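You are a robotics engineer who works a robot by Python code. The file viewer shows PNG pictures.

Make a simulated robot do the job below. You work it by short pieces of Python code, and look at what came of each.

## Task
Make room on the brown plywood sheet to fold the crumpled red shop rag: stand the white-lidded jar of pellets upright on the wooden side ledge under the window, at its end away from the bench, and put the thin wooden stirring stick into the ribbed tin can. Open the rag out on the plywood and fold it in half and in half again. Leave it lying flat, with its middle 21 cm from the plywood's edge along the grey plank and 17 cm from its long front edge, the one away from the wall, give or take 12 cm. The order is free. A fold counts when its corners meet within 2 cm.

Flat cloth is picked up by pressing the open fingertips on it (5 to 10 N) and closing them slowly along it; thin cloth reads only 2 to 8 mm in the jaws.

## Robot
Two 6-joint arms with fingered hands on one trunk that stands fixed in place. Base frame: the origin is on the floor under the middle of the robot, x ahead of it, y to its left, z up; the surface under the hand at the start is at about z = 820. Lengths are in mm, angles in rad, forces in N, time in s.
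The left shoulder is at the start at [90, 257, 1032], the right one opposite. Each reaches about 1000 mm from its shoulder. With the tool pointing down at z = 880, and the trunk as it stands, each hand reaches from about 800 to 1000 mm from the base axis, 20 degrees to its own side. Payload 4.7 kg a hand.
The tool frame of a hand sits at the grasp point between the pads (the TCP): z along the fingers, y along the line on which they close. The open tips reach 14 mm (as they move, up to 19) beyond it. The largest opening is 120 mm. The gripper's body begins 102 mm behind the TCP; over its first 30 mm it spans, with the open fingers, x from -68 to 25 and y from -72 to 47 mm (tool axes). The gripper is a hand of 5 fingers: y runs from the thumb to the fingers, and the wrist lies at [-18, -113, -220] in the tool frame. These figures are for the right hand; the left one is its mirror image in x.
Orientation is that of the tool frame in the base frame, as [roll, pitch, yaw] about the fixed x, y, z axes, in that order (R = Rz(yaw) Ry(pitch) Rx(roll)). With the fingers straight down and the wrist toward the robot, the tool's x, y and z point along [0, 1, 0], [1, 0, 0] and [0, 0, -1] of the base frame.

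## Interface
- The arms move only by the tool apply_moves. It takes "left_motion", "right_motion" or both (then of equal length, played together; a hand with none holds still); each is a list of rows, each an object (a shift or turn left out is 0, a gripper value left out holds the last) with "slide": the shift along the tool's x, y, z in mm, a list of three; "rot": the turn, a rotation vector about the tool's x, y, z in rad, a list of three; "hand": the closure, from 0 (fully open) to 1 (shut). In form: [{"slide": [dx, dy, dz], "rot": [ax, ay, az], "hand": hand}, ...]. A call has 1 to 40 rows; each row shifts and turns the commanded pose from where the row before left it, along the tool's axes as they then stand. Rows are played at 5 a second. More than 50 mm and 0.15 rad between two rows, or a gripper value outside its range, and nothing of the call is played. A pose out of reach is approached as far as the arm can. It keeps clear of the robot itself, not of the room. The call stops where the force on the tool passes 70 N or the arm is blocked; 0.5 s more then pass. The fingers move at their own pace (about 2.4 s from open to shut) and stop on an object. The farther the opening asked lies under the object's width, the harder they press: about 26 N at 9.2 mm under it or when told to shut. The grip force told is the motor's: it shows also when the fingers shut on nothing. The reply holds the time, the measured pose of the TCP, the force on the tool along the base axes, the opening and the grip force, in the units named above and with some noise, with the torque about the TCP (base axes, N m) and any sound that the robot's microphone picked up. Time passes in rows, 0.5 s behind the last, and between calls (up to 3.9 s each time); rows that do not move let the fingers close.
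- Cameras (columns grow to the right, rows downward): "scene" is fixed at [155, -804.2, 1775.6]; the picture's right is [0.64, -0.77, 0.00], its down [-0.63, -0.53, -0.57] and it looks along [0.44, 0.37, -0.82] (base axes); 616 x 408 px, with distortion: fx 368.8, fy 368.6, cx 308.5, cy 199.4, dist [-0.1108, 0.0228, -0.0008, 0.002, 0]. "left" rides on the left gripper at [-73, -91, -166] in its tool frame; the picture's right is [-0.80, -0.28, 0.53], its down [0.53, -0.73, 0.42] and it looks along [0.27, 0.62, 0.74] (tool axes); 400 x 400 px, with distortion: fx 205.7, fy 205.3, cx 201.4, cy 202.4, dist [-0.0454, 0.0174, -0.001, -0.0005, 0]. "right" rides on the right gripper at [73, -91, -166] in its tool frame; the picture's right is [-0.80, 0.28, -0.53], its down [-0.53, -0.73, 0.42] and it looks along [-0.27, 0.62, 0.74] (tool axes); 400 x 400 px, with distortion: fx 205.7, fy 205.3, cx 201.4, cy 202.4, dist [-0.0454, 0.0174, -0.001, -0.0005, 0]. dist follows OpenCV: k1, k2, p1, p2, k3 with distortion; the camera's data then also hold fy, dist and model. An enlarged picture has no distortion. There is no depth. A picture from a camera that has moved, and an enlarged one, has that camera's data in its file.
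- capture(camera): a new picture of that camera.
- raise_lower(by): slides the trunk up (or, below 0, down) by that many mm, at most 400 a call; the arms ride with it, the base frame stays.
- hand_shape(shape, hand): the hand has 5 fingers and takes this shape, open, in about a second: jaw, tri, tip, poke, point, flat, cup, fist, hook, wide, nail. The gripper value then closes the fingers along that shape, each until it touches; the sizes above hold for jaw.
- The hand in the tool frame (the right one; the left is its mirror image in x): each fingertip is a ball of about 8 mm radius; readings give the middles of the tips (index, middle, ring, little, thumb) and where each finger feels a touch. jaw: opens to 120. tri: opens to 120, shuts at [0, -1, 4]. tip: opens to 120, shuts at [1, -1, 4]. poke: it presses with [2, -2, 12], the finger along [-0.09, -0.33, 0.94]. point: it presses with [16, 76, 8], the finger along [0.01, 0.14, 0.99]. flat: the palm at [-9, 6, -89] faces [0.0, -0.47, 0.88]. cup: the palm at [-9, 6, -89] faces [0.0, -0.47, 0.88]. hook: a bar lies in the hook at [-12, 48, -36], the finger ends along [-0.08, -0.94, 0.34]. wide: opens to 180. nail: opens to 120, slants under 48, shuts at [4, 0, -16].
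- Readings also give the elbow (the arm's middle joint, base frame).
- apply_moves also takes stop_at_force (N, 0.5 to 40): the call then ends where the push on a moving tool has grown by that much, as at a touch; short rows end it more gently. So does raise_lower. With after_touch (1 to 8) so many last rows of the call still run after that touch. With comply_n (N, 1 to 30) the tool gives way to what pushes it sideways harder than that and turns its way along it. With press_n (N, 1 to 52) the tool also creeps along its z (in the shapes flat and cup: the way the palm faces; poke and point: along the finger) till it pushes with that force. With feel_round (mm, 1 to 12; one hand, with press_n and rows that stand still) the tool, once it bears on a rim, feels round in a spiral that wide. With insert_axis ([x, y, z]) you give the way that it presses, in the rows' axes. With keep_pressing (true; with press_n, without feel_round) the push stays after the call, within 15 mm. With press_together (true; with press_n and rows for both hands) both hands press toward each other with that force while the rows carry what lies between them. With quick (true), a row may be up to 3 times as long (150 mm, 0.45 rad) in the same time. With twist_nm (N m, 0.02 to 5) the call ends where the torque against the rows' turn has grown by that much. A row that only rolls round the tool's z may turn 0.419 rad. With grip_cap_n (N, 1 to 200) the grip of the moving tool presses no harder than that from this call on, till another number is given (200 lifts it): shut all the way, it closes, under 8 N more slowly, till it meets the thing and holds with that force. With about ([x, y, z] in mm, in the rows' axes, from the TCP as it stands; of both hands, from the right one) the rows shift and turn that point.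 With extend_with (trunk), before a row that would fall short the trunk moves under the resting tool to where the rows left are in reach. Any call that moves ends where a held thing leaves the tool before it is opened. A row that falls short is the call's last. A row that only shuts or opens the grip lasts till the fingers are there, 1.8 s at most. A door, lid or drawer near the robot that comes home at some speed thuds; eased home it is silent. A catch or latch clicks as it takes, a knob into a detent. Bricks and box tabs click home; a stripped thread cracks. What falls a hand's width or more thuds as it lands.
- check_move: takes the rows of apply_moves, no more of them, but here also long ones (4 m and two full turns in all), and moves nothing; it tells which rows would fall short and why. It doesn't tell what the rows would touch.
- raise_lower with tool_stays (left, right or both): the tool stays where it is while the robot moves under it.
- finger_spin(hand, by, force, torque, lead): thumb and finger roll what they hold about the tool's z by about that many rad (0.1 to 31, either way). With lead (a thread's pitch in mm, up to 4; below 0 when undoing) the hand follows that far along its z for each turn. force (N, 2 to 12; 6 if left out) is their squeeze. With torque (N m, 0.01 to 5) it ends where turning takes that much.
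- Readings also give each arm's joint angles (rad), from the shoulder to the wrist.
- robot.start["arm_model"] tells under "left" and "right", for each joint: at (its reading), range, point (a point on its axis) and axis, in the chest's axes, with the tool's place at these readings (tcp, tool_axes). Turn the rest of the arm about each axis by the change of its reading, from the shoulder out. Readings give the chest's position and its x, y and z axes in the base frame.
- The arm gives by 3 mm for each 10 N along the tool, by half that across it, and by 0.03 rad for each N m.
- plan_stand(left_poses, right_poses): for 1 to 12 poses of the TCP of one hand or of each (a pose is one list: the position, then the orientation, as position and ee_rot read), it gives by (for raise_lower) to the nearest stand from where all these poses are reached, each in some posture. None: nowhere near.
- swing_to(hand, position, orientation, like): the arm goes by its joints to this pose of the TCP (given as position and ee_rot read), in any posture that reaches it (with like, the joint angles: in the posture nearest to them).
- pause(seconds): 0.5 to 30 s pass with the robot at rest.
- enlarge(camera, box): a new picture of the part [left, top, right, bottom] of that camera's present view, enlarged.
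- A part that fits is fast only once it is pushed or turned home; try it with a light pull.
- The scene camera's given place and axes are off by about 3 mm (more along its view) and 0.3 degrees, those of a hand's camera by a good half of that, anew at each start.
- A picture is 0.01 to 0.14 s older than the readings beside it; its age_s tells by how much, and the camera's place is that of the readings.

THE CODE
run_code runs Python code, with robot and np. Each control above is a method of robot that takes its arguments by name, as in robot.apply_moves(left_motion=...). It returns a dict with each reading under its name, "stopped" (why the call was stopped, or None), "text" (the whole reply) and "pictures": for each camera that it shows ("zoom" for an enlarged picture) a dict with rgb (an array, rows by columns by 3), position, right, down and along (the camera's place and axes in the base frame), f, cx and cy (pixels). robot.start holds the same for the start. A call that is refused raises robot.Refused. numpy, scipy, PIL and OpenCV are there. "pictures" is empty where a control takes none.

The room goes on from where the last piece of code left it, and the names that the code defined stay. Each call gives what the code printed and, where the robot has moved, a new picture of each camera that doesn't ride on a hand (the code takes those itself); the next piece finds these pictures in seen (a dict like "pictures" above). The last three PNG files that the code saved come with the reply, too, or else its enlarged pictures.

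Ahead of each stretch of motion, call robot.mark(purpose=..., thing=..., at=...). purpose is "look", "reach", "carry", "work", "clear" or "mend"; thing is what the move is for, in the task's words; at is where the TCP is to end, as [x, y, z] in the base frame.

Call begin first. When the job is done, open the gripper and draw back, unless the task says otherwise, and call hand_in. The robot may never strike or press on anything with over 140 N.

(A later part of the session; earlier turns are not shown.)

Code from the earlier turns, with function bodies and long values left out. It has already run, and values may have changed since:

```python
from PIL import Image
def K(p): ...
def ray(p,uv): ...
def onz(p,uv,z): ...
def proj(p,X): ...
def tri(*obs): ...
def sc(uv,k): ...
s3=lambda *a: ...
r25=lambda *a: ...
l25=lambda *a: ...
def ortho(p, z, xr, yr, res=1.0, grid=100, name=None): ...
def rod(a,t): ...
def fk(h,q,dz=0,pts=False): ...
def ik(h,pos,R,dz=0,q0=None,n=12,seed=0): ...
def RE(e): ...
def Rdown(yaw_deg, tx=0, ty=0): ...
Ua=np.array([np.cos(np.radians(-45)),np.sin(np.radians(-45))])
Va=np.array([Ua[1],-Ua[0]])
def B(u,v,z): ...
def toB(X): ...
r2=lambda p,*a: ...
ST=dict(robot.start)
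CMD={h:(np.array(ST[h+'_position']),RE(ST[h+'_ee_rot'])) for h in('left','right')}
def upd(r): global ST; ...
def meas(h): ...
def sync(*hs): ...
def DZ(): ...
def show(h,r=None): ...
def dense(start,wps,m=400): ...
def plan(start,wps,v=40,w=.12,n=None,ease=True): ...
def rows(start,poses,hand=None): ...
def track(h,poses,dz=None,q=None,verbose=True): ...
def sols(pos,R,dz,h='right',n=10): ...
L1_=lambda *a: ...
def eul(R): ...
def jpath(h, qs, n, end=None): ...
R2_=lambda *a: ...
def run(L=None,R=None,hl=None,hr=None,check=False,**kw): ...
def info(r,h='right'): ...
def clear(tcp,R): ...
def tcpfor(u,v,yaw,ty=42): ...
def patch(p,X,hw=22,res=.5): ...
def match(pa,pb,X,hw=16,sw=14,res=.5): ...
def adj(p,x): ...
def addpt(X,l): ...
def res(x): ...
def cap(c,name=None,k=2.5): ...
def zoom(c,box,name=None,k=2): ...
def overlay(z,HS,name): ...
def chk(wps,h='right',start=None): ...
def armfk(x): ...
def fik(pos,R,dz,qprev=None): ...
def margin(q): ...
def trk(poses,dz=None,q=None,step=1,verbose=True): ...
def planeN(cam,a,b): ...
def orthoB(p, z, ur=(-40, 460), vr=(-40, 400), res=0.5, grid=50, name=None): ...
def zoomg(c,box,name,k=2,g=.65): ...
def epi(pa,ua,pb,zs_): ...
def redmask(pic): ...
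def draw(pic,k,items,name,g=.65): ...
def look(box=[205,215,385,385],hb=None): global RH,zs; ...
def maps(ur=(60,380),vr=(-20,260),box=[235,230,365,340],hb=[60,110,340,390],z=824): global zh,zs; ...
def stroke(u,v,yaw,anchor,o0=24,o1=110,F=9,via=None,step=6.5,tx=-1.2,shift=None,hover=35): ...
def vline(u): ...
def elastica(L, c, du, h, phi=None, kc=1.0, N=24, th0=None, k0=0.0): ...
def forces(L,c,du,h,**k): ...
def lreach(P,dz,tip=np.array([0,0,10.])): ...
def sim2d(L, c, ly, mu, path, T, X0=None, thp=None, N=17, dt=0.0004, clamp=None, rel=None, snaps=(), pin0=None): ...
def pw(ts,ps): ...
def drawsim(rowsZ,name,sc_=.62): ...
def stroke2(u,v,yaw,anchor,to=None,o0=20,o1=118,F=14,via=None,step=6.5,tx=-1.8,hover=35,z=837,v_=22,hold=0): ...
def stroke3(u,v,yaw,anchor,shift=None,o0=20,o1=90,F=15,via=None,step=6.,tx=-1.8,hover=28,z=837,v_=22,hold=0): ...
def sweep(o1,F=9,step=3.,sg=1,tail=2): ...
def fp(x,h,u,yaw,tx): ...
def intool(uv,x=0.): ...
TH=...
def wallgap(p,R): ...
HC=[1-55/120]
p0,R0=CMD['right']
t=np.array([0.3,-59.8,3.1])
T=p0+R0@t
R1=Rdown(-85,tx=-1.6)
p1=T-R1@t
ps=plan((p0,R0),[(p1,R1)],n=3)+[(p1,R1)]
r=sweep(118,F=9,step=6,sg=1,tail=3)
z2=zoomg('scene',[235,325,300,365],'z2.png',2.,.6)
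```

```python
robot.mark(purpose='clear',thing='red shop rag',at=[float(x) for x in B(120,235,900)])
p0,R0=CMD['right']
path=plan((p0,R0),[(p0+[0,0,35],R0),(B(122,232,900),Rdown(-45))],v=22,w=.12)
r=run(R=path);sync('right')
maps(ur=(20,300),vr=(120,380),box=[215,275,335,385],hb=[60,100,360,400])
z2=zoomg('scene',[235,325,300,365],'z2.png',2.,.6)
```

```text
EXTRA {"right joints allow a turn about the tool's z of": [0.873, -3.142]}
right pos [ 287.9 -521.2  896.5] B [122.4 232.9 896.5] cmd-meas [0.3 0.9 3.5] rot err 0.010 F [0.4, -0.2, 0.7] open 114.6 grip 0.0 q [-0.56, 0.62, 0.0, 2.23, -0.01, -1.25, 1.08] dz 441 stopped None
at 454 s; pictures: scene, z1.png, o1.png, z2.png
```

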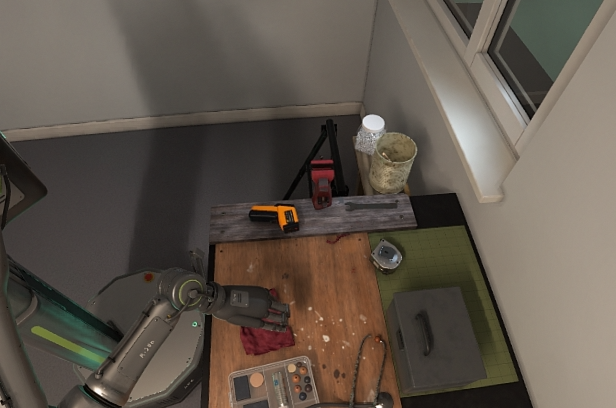

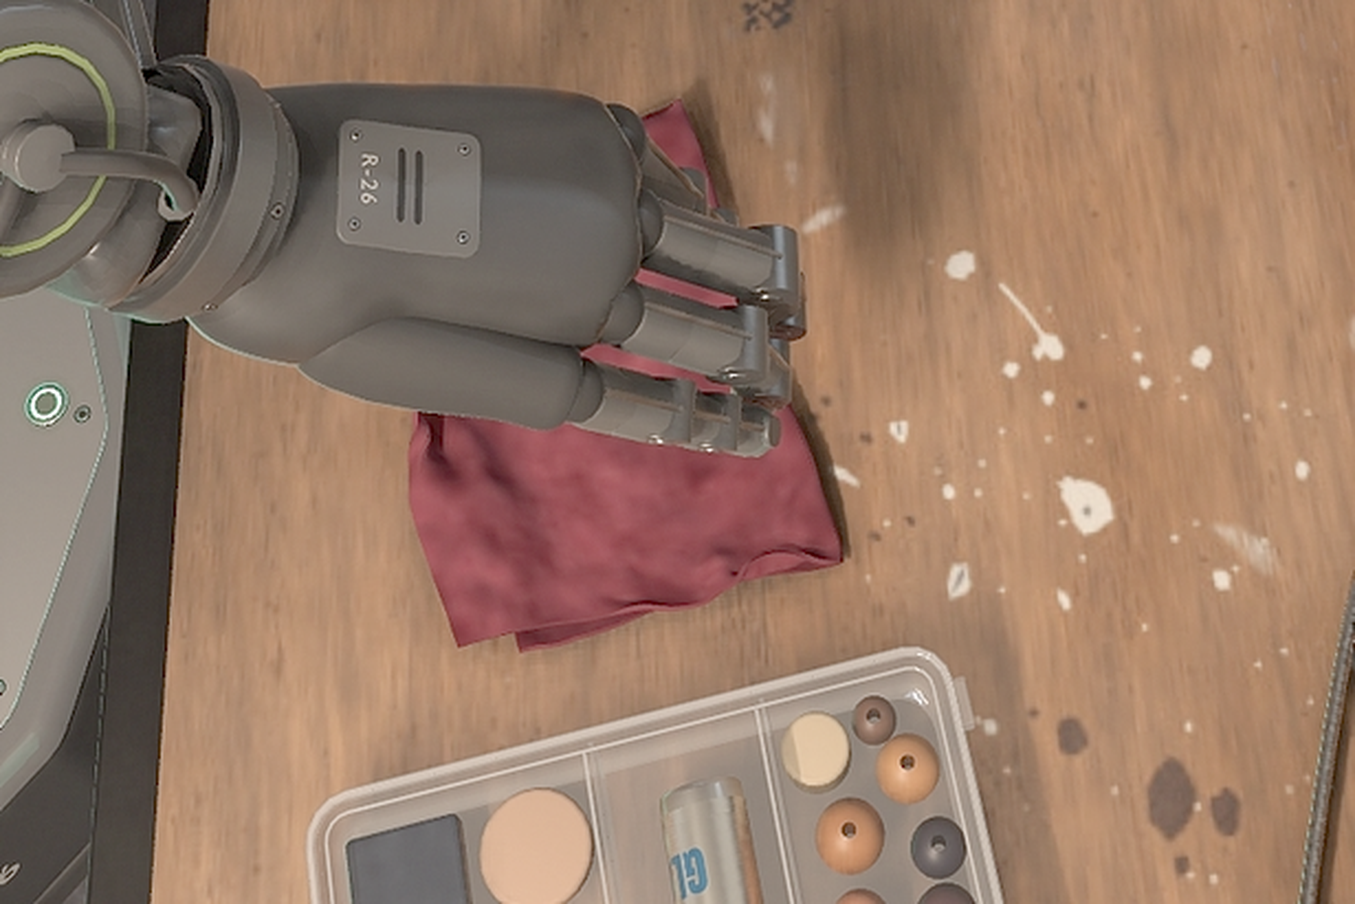

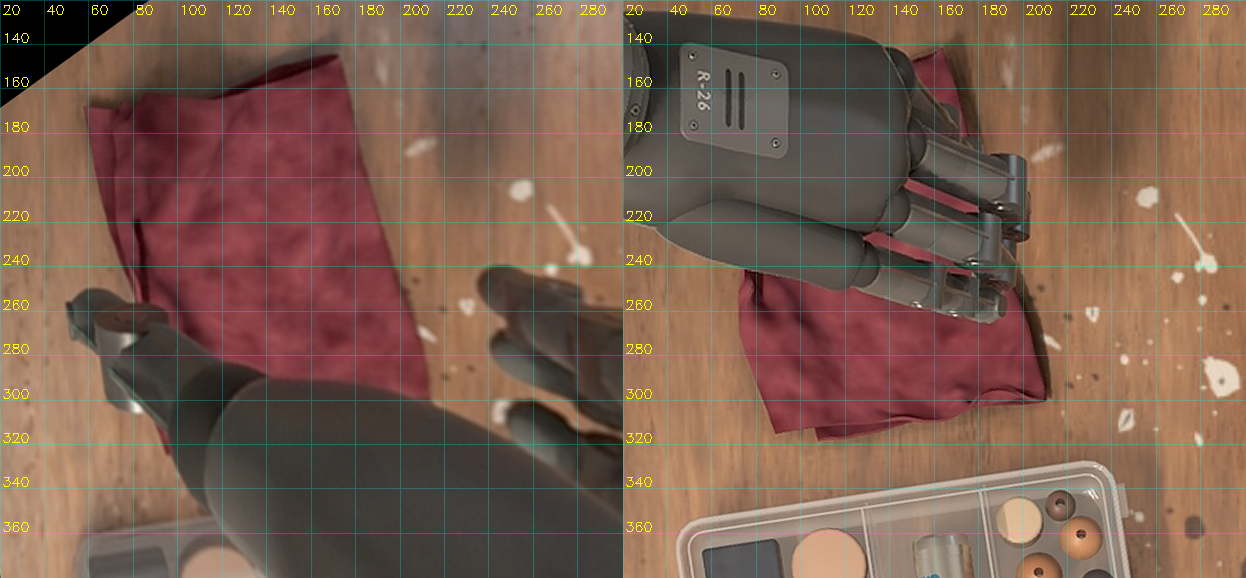

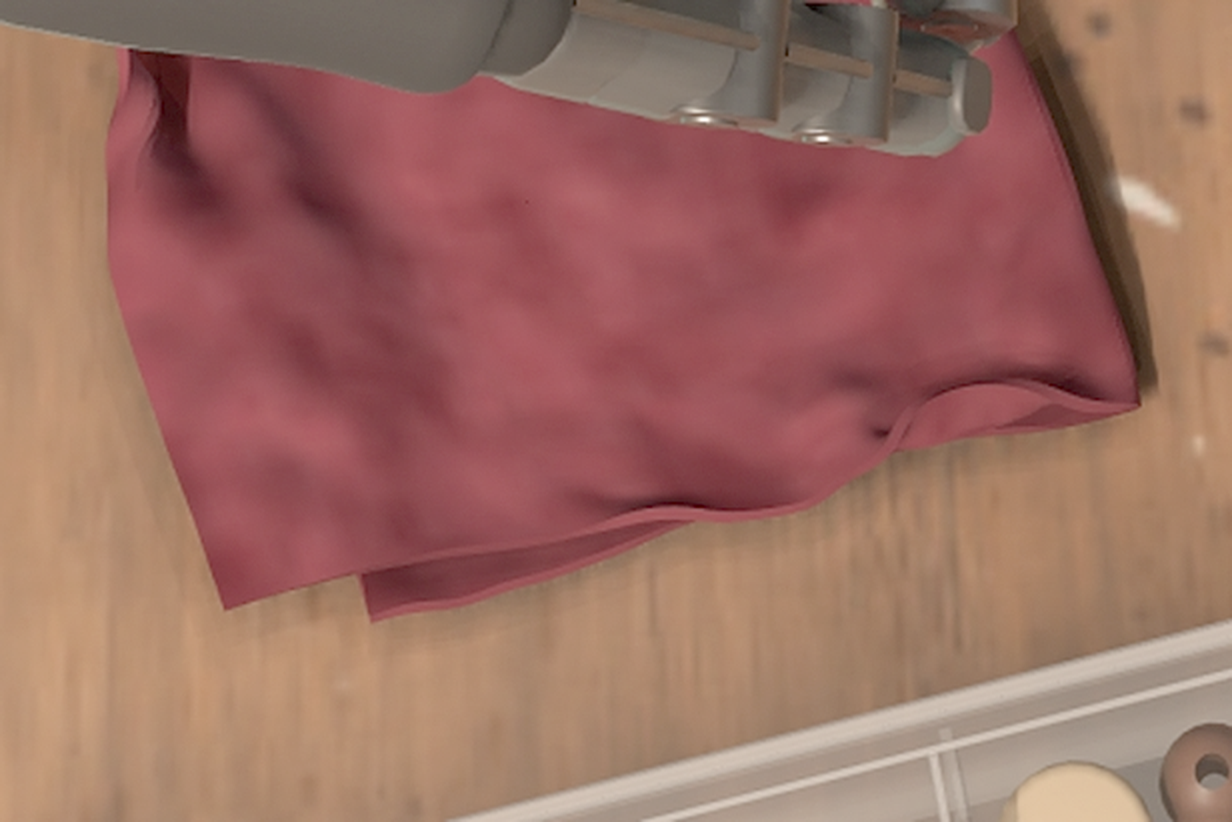

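```python
print([toB(onz(z2,np.array(q)/2,823)).round(1) for q in[(225,608),(372,622),(360,574),(1140,405)]])
robot.mark(purpose='mend',thing='red shop rag',at=[float(x) for x in B(148,304,838)])
r=upd(robot.hand_shape(shape='tip',hand='right'));info(r);print(TH)
```

```text
[array([ 88.6, 314.8, 823. ]), array([108. , 318.2, 823. ]), array([106.4, 312.1, 823. ]), array([210.6, 299.9, 823. ])]
['right_ft_torque: [-0.01, 0.02, -0.04]', 'right_fingertips: [[0.1, 67.5, 3.3], [-11.4, -4.6, -50.9], [-29.5, -7.7, -63.6], [-44.5, -12.0, -68.2], [0.3, -68.5, 2.1]]']
[[   0.  -17.    2.]
 [   0.  -15.    8.]
 [   0.   -9.   10.]
 [   0.  -24.  -10.]
 [   0.  -31.  -20.]
 [   0.  -34.  -30.]
 [   0.  -43.  -42.]
 [   0.  -50.  -58.]
 [   0.  -52.  -72.]
 [   0.  -79. -110.]]
at 455 s; pictures: scene
```

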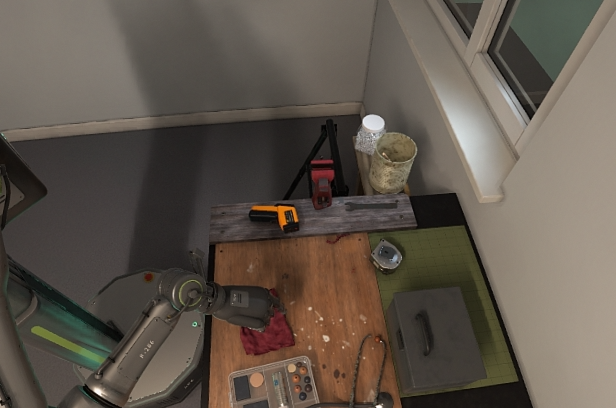

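```python
R=Rdown(-24.3,tx=-1.);P=B(148,306,856)
path=plan(CMD['right'],[(B(144,296,880),R),(P,R)],n=8)
if run(R=path,check=True):
    r=run(R=path,hr=1-62/120);info(r)
    zh=zoomg('right',[90,150,290,350],'z3.png',2.5,.6)
    z2=zoomg('scene',[235,325,300,365],'z2.png',2.,.6)
    Image.fromarray(orthoB(zh,823,(70,220),(260,350),res=.12,grid=10)).save('o1.png')
    p,Rm=meas('right');print([toB(p+Rm@t).round(1) for t in r['right_fingertips']])
```

```text
every row is in reach
EXTRA {"right joints allow a turn about the tool's z of": [1.745, -0.349]}
right pos [ 254.6 -590.5  856.5] B [147.9 305.4 856.5] cmd-meas [-0.3 -0.5 -0.5] rot err 0.008 F [-0.6, 0.5, 0.5] open 61.4 grip 0.1 q [-0.7, 0.83, 0.0, 1.97, 0.21, -0.66, 0.87] dz 441 stopped None
['right_ft_torque: [-0.02, 0.0, -0.02]', 'right_fingertips: [[0.4, 39.2, 3.7], [-10.4, -3.9, -55.7], [-30.0, -7.4, -66.0], [-43.1, -10.0, -73.0], [-0.3, -41.5, 3.9]]']
[array([184.5, 291.4, 853.5]), array([147. , 316.9, 912.1]), array([150.3, 336.5, 922.3]), array([152.3, 349.8, 929.3]), array([109.1, 320. , 851.9])]
at 459 s; pictures: scene, z3.png, z2.png, o1.png
```

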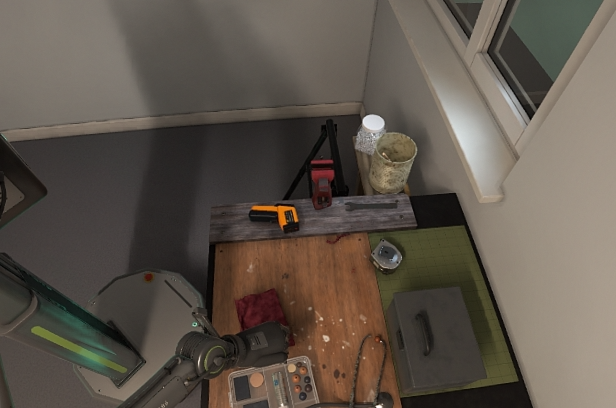

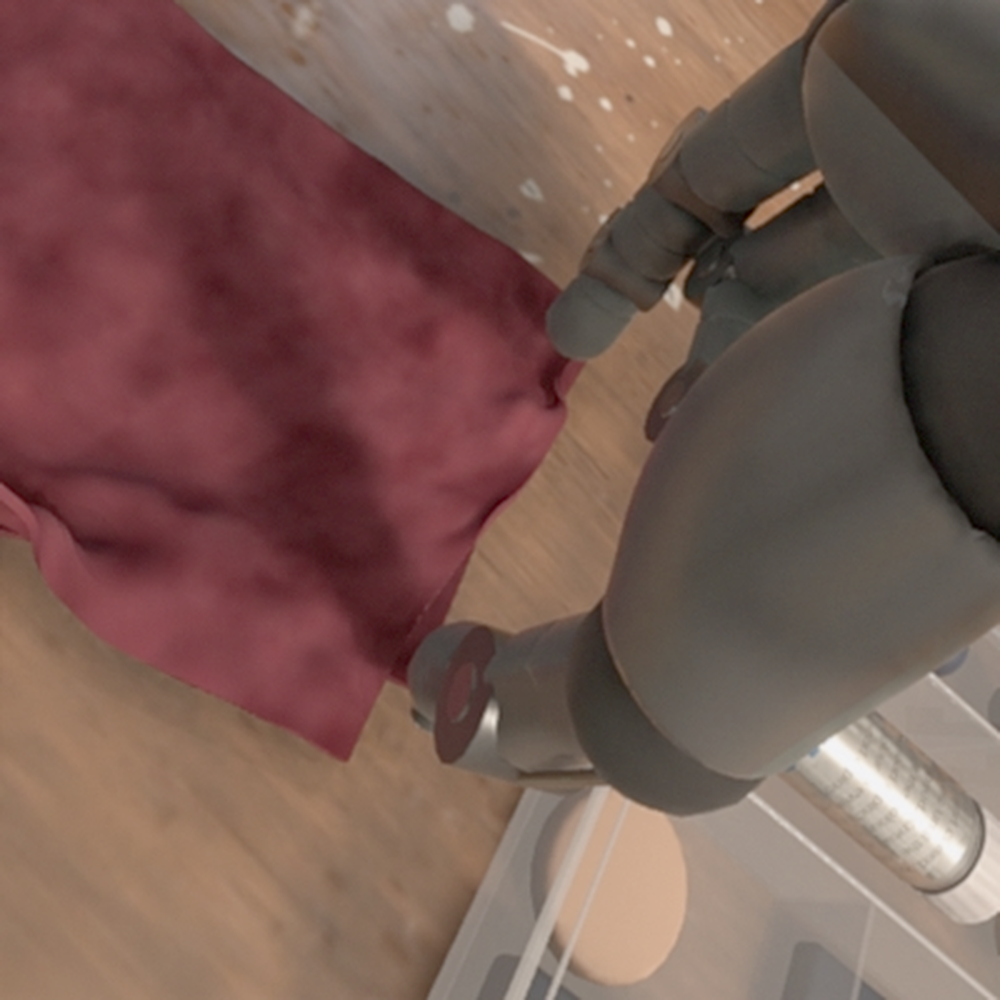

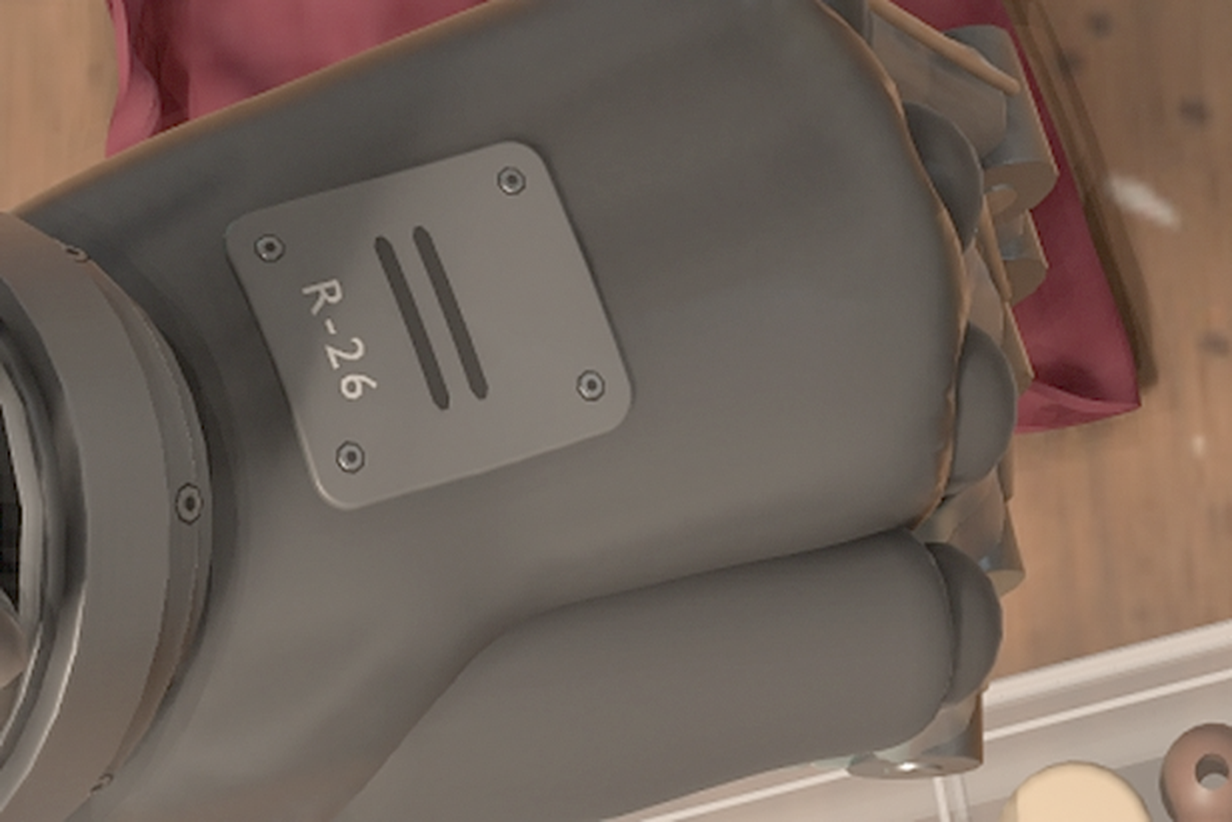

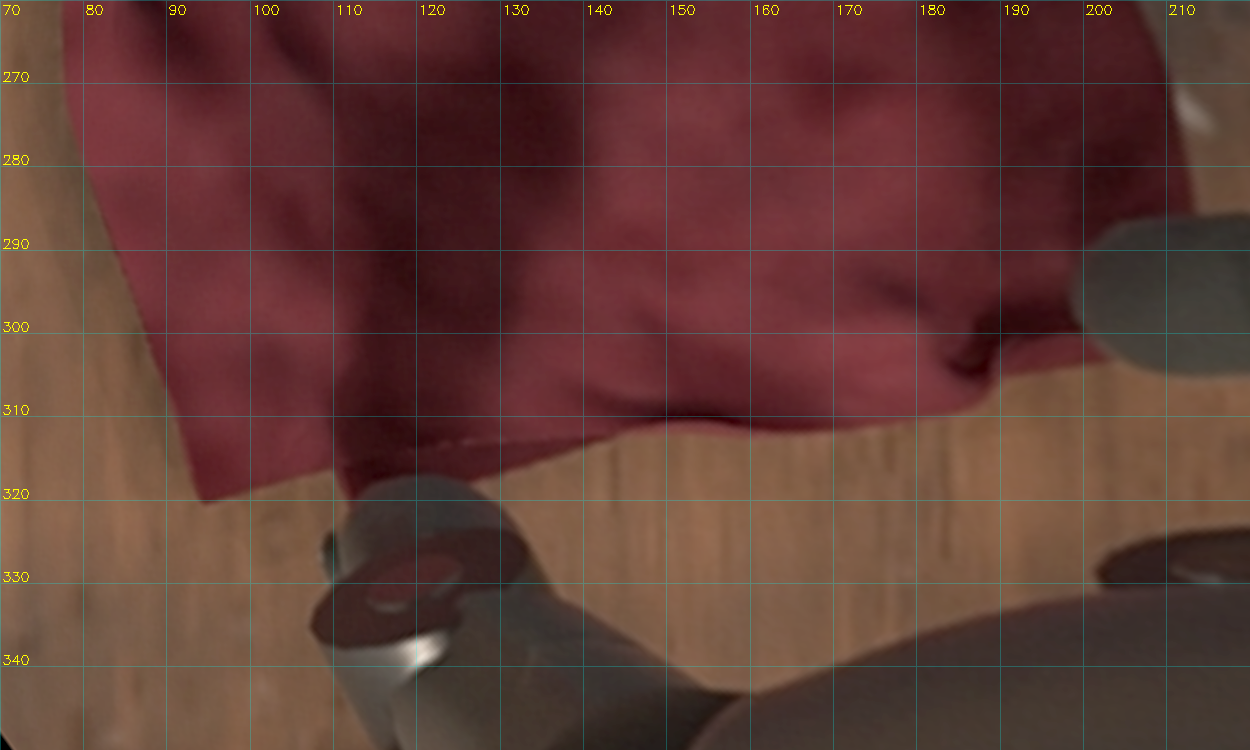

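```python
zq=zoomg('right',[140,255,220,335],'z3.png',2.5,.55)
print(toB(np.array(zq['position'])),toB(np.array(z2['position'])))
p,Rm=meas('right')
print(np.array(proj(zq,p+Rm@[-0.3,-41.5,3.9]))*2.5, 8/np.linalg.norm(p+Rm@[-0.3,-41.5,3.9]-zq['position'])*zq['f']*2.5)
for a,b in [((347,762),(225,608)),((385,682),(360,574)),((410,688),(372,622))]:
    X,e=tri((zh,np.array(a)/2.5),(z2,np.array(b)/2));print(toB(X).round(1),e)
```

```text
[  33.8  269.5 1020.3] [ 228.4  523.9 1775.6]
[[533. 399.]] 104.01774370709023
[ 90.5 317.5 835.5] [0.0, 0.0]
[106.9 314.3 830.7] [0.6, 0.6]
[109.1 319.6 830.4] [0.3, 0.3]
at 459 s; pictures: z3.png
```

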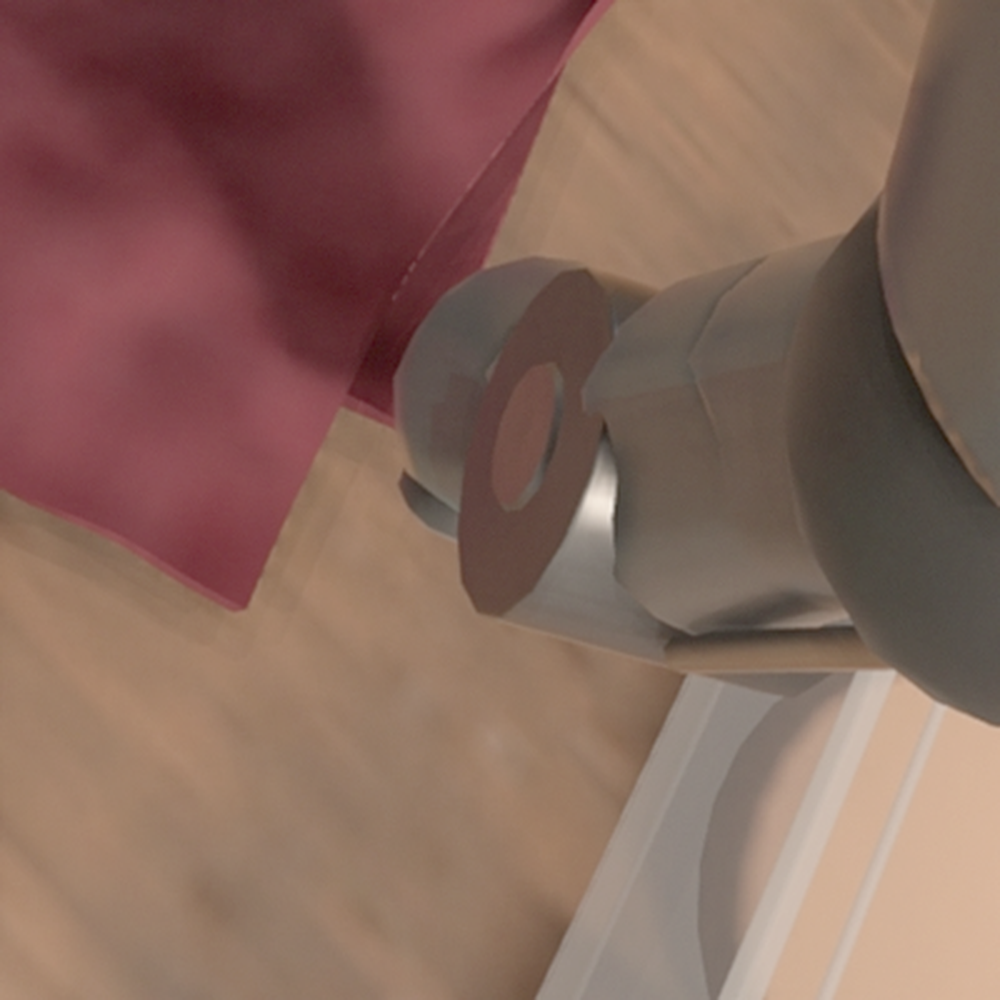

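```python
p0,R0=CMD['right'];P=p0+np.r_[3.9*Ua+1.3*Va,0];P[2]=837.5
r=run(R=plan((p0,R0),[(P+[0,0,10],R0),(P,R0)],v=12))
p0,R0=CMD['right'];yh=R0[:,1]*[1,1,0]
os_=[62]*5+[67,72,77,77,77]
r=run(R=[(p0+(o-62)/2*yh,R0) for o in os_],hr=[1-o/120 for o in os_],press_n=8);info(r);HC[0]=1-77/120
def look_ac():
    global zh,z2
    zh=zoomg('right',[90,150,290,350],'z3.png',2.5,.6)
    z2=zoomg('scene',[215,275,335,385],'z2.png',2.,.6)
    Image.fromarray(orthoB(zh,825,(70,230),(260,350),res=.13,grid=10)).save('o1.png')
    p,Rm=meas('right');print([toB(p+Rm@ST['right_fingertips'][i]).round(1) for i in(0,4)])
look_ac()
```

```text
EXTRA {"right joints allow a turn about the tool's z of": [1.92, -0.349]}
right pos [ 256.  -595.8  837.5] B [152.6 308.2 837.5] cmd-meas [0.1 1.1 0. ] rot err 0.005 F [0.2, 1.1, 0.7] open 61.4 grip 0.2 q [-0.67, 0.8, 0.0, 1.91, 0.23, -0.62, 0.8] dz 441 stopped None
EXTRA {'left_mean force': [0.21, 0.08, 0.09], 'right_mean force': [0.21, -0.11, 6.81], 'right_touch': [None, None, None, None, [5.1, -43.7, 13.9]], "right joints allow a turn about the tool's z of": [1.92, -0.349]}
right pos [ 265.3 -600.1  835.9] B [162.2 304.6 835.9] cmd-meas [0. 0. 0.] rot err 0.000 F [-0.4, 0.3, 6.2] open 62.1 grip 0.1 q [-0.65, 0.8, 0.0, 1.88, 0.24, -0.62, 0.79] dz 441 stopped None
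['right_ft_torque: [0.0, -0.03, 0.02]', 'right_fingertips: [[0.5, 40.2, 4.6], [-9.9, -4.5, -58.1], [-30.1, -8.9, -66.9], [-42.6, -10.5, -74.3], [0.5, -37.5, 3.9]]', 'right_touch: [-, -, -, -, [5.1, -43.7, 13.9]]']
[array([199.7, 289.9, 832.1]), array([127. , 317.4, 831.2])]
at 464 s; pictures: scene, z3.png, z2.png, o1.png
```

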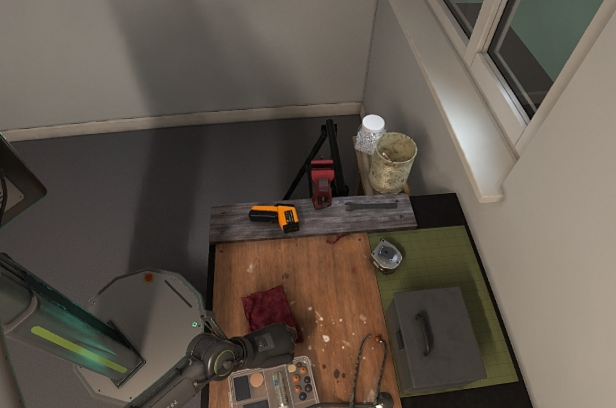

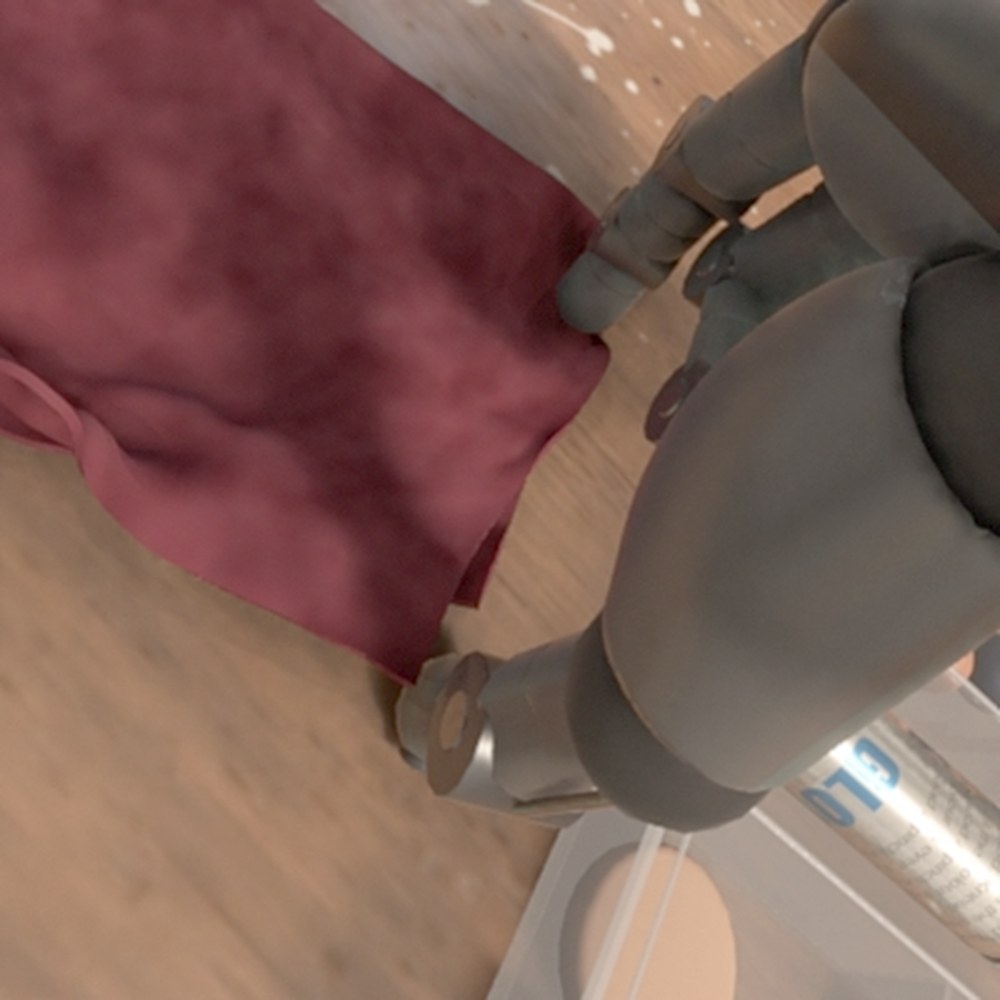

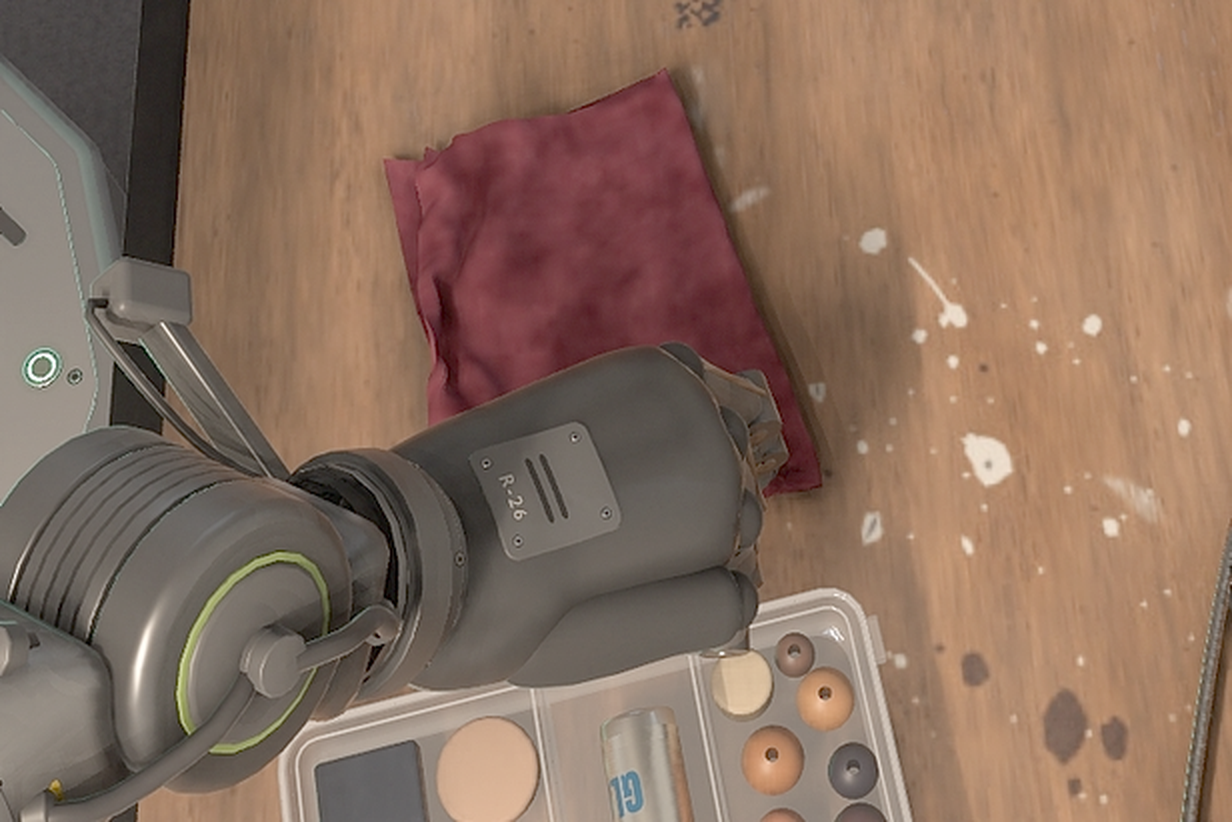

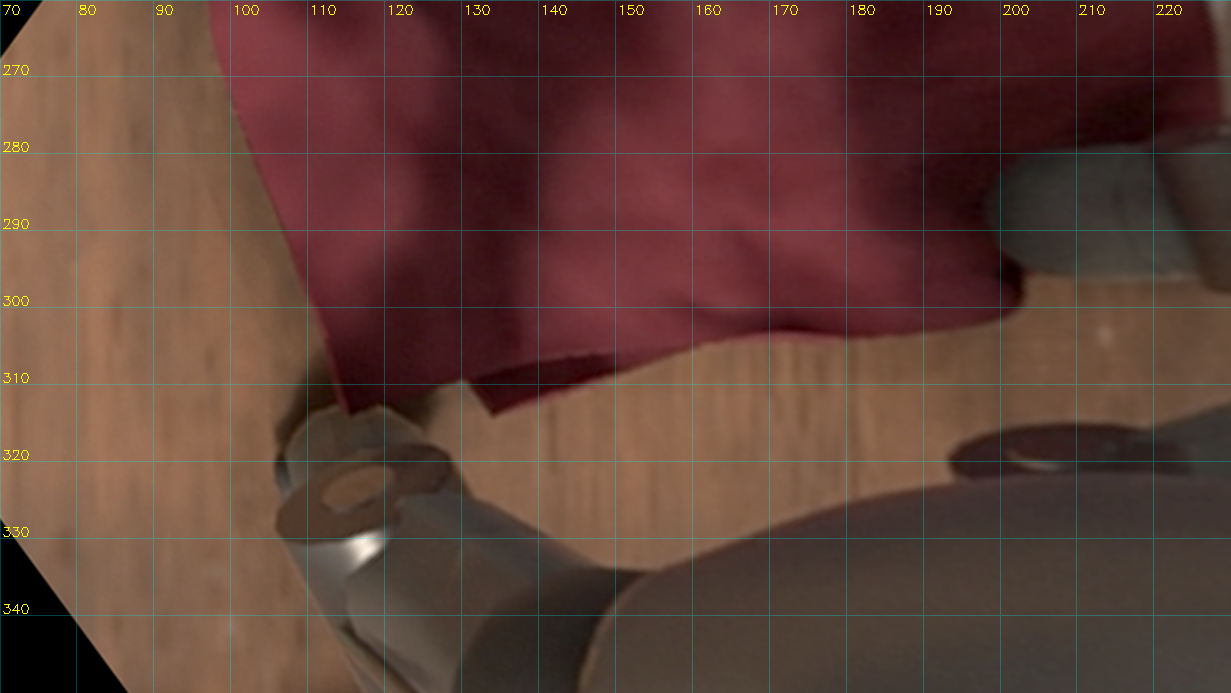

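```python
def pose_TI(T,I,zT,zI):
    # thumb and index ball centres in bench frame -> pose, opening
    T=np.array(T,float);I=np.array(I,float);d=I-T;L=np.linalg.norm(d)
    yaw=-45-np.degrees(np.arctan2(d[1],d[0]));tx=np.degrees(np.arctan2(zT-zI,L));o=np.hypot(L,zT-zI)-18
    R=Rdown(yaw,tx=tx);p=B(I[0],I[1],zI)-R@np.array([0.3,o/2+8.2,3.8]);return p,R,o
p1,R1,o1_=pose_TI((95,306),(205,290),834,832)
p0,R0=CMD['right']
path=plan((p0,R0),[(p0+[0,0,22],R0),(p1+[0,0,26],R1)],n=7)
r=run(R=path,hr=[1-77/120]*2+[1-o1_/120]*5);sync('right');info(r);print(o1_)
look_ac()
```

```text
EXTRA {"right joints allow a turn about the tool's z of": [1.396, -0.698]}
right pos [ 259.1 -587.5  858.5] B [148.9 300.1 858.5] cmd-meas [ 2.8 -0.   4.3] rot err 0.006 F [-0.5, 0.8, 0.3] open 91.5 grip 0.1 q [-0.65, 0.79, 0.0, 2.02, 0.15, -0.88, 1.05] dz 441 stopped None
['right_ft_torque: [0.01, -0.02, -0.05]', 'right_fingertips: [[0.2, 54.8, 5.0], [-8.8, -4.3, -57.1], [-30.4, -9.4, -65.5], [-42.4, -10.3, -74.1], [1.1, -55.7, 2.9]]']
93.17553687749836
[array([203. , 292.2, 852.3]), array([ 93.6, 306.8, 856.9])]
at 465 s; pictures: scene, z3.png, z2.png, o1.png
```

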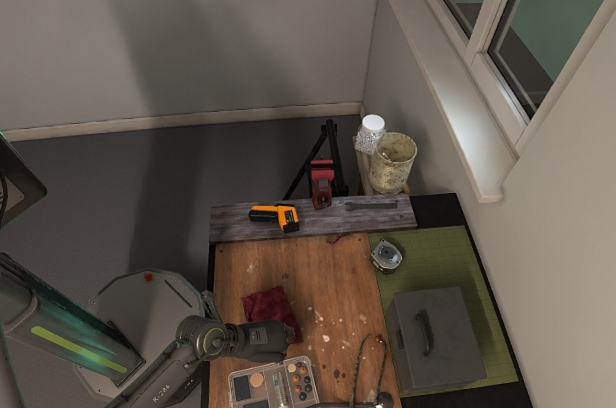

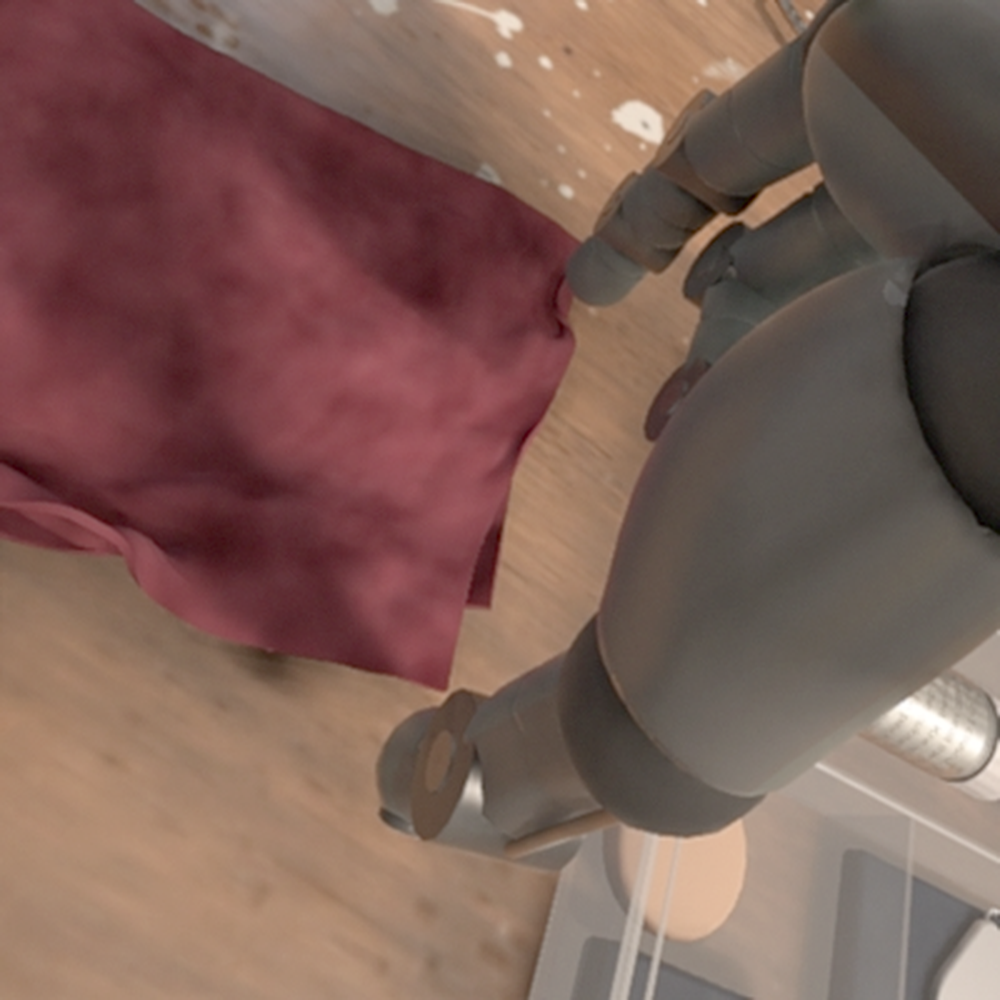

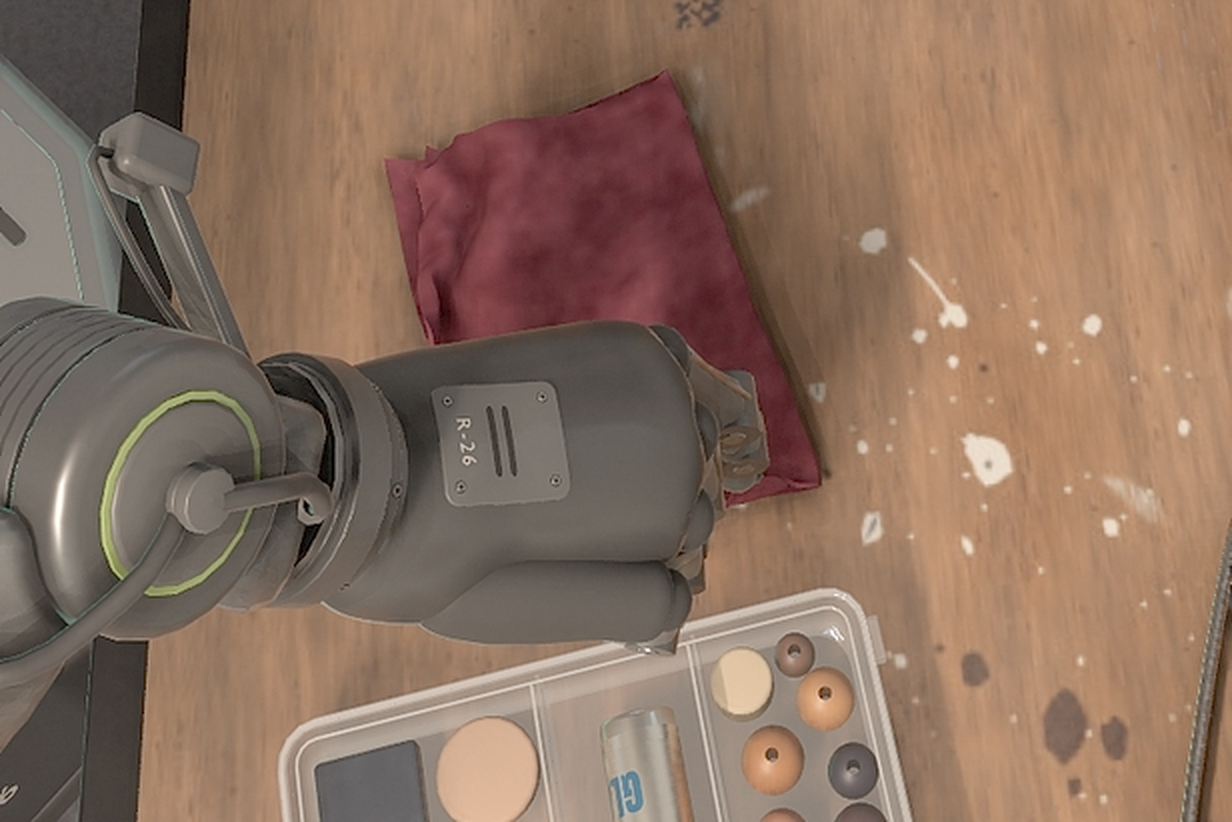

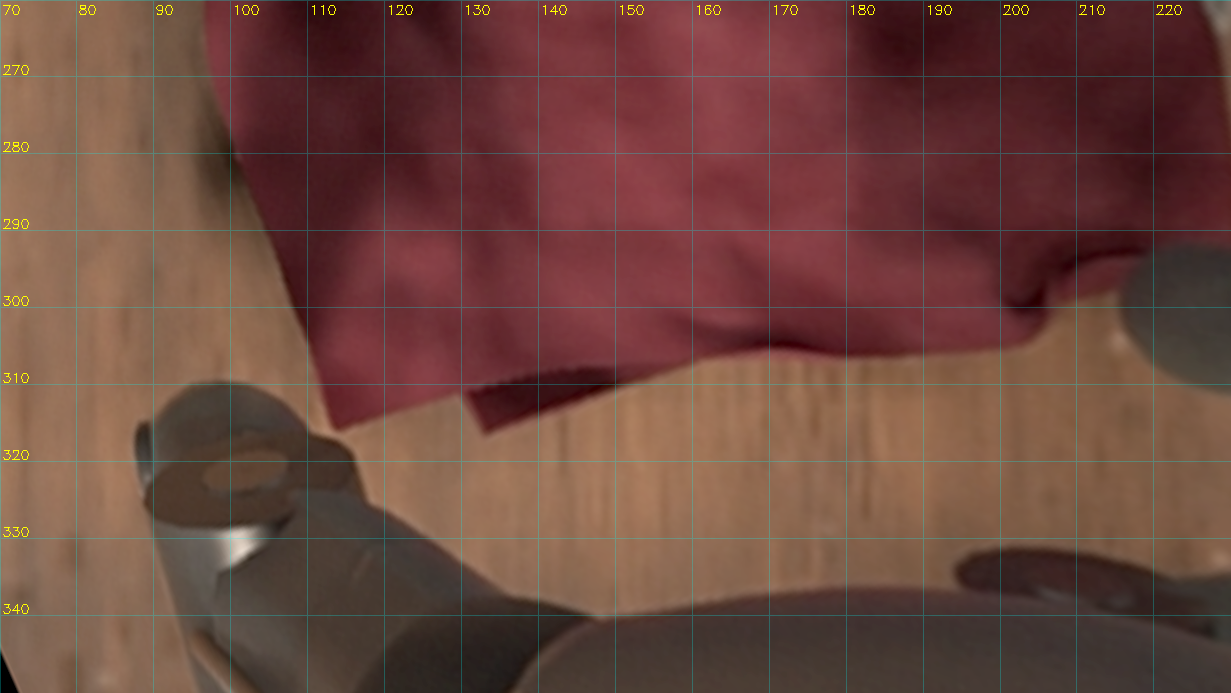

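```python
p1,R1,o1_=pose_TI((95,305),(205,287),834,832.5)
r=run(R=plan(CMD['right'],[(p1,R1)],v=12))
yh=R1[:,1]*[1,1,0];o0=93.2
os_=[o0]*3+[87.5,82,76.5,71,71,71]
r=run(R=[(p1-(o-o0)/2*yh,R1) for o in os_],hr=[1-o/120 for o in os_],press_n=3);info(r);HC[0]=1-71/120
look_ac()
```

```text
EXTRA {"right joints allow a turn about the tool's z of": [1.571, -3.316]}
right pos [ 264.1 -585.1  838.4] B [150.8 294.9 838.4] cmd-meas [-0.8 -1.  -1.4] rot err 0.004 F [-0.6, -0.2, 0.0] open 91.5 grip 0.1 q [-0.63, 0.74, 0.0, 1.97, 0.13, -0.84, 0.99] dz 441 stopped None
EXTRA {'left_mean force': [0.04, -0.04, 0.14], 'right_mean force': [0.53, -0.01, 2.17], "right joints allow a turn about the tool's z of": [1.571, -0.524]}
right pos [ 272.2 -591.9  835. ] B [161.3 293.9 835. ] cmd-meas [0. 0. 0.] rot err 0.000 F [0.0, 0.0, 2.1] open 37.1 grip 2.2 q [-0.6, 0.74, 0.0, 1.94, 0.14, -0.83, 0.98] dz 441 stopped None
['right_ft_torque: [-0.06, -0.03, 0.01]', 'right_fingertips: [[1.4, 22.6, 2.8], [-9.9, -4.5, -65.3], [-29.7, -8.2, -73.1], [-42.7, -9.1, -79.8], [-0.1, -25.0, 2.9]]']
[array([183.3, 288.9, 831.9]), array([136.6, 298. , 832.4])]
at 469 s; pictures: scene, z3.png, z2.png, o1.png
```

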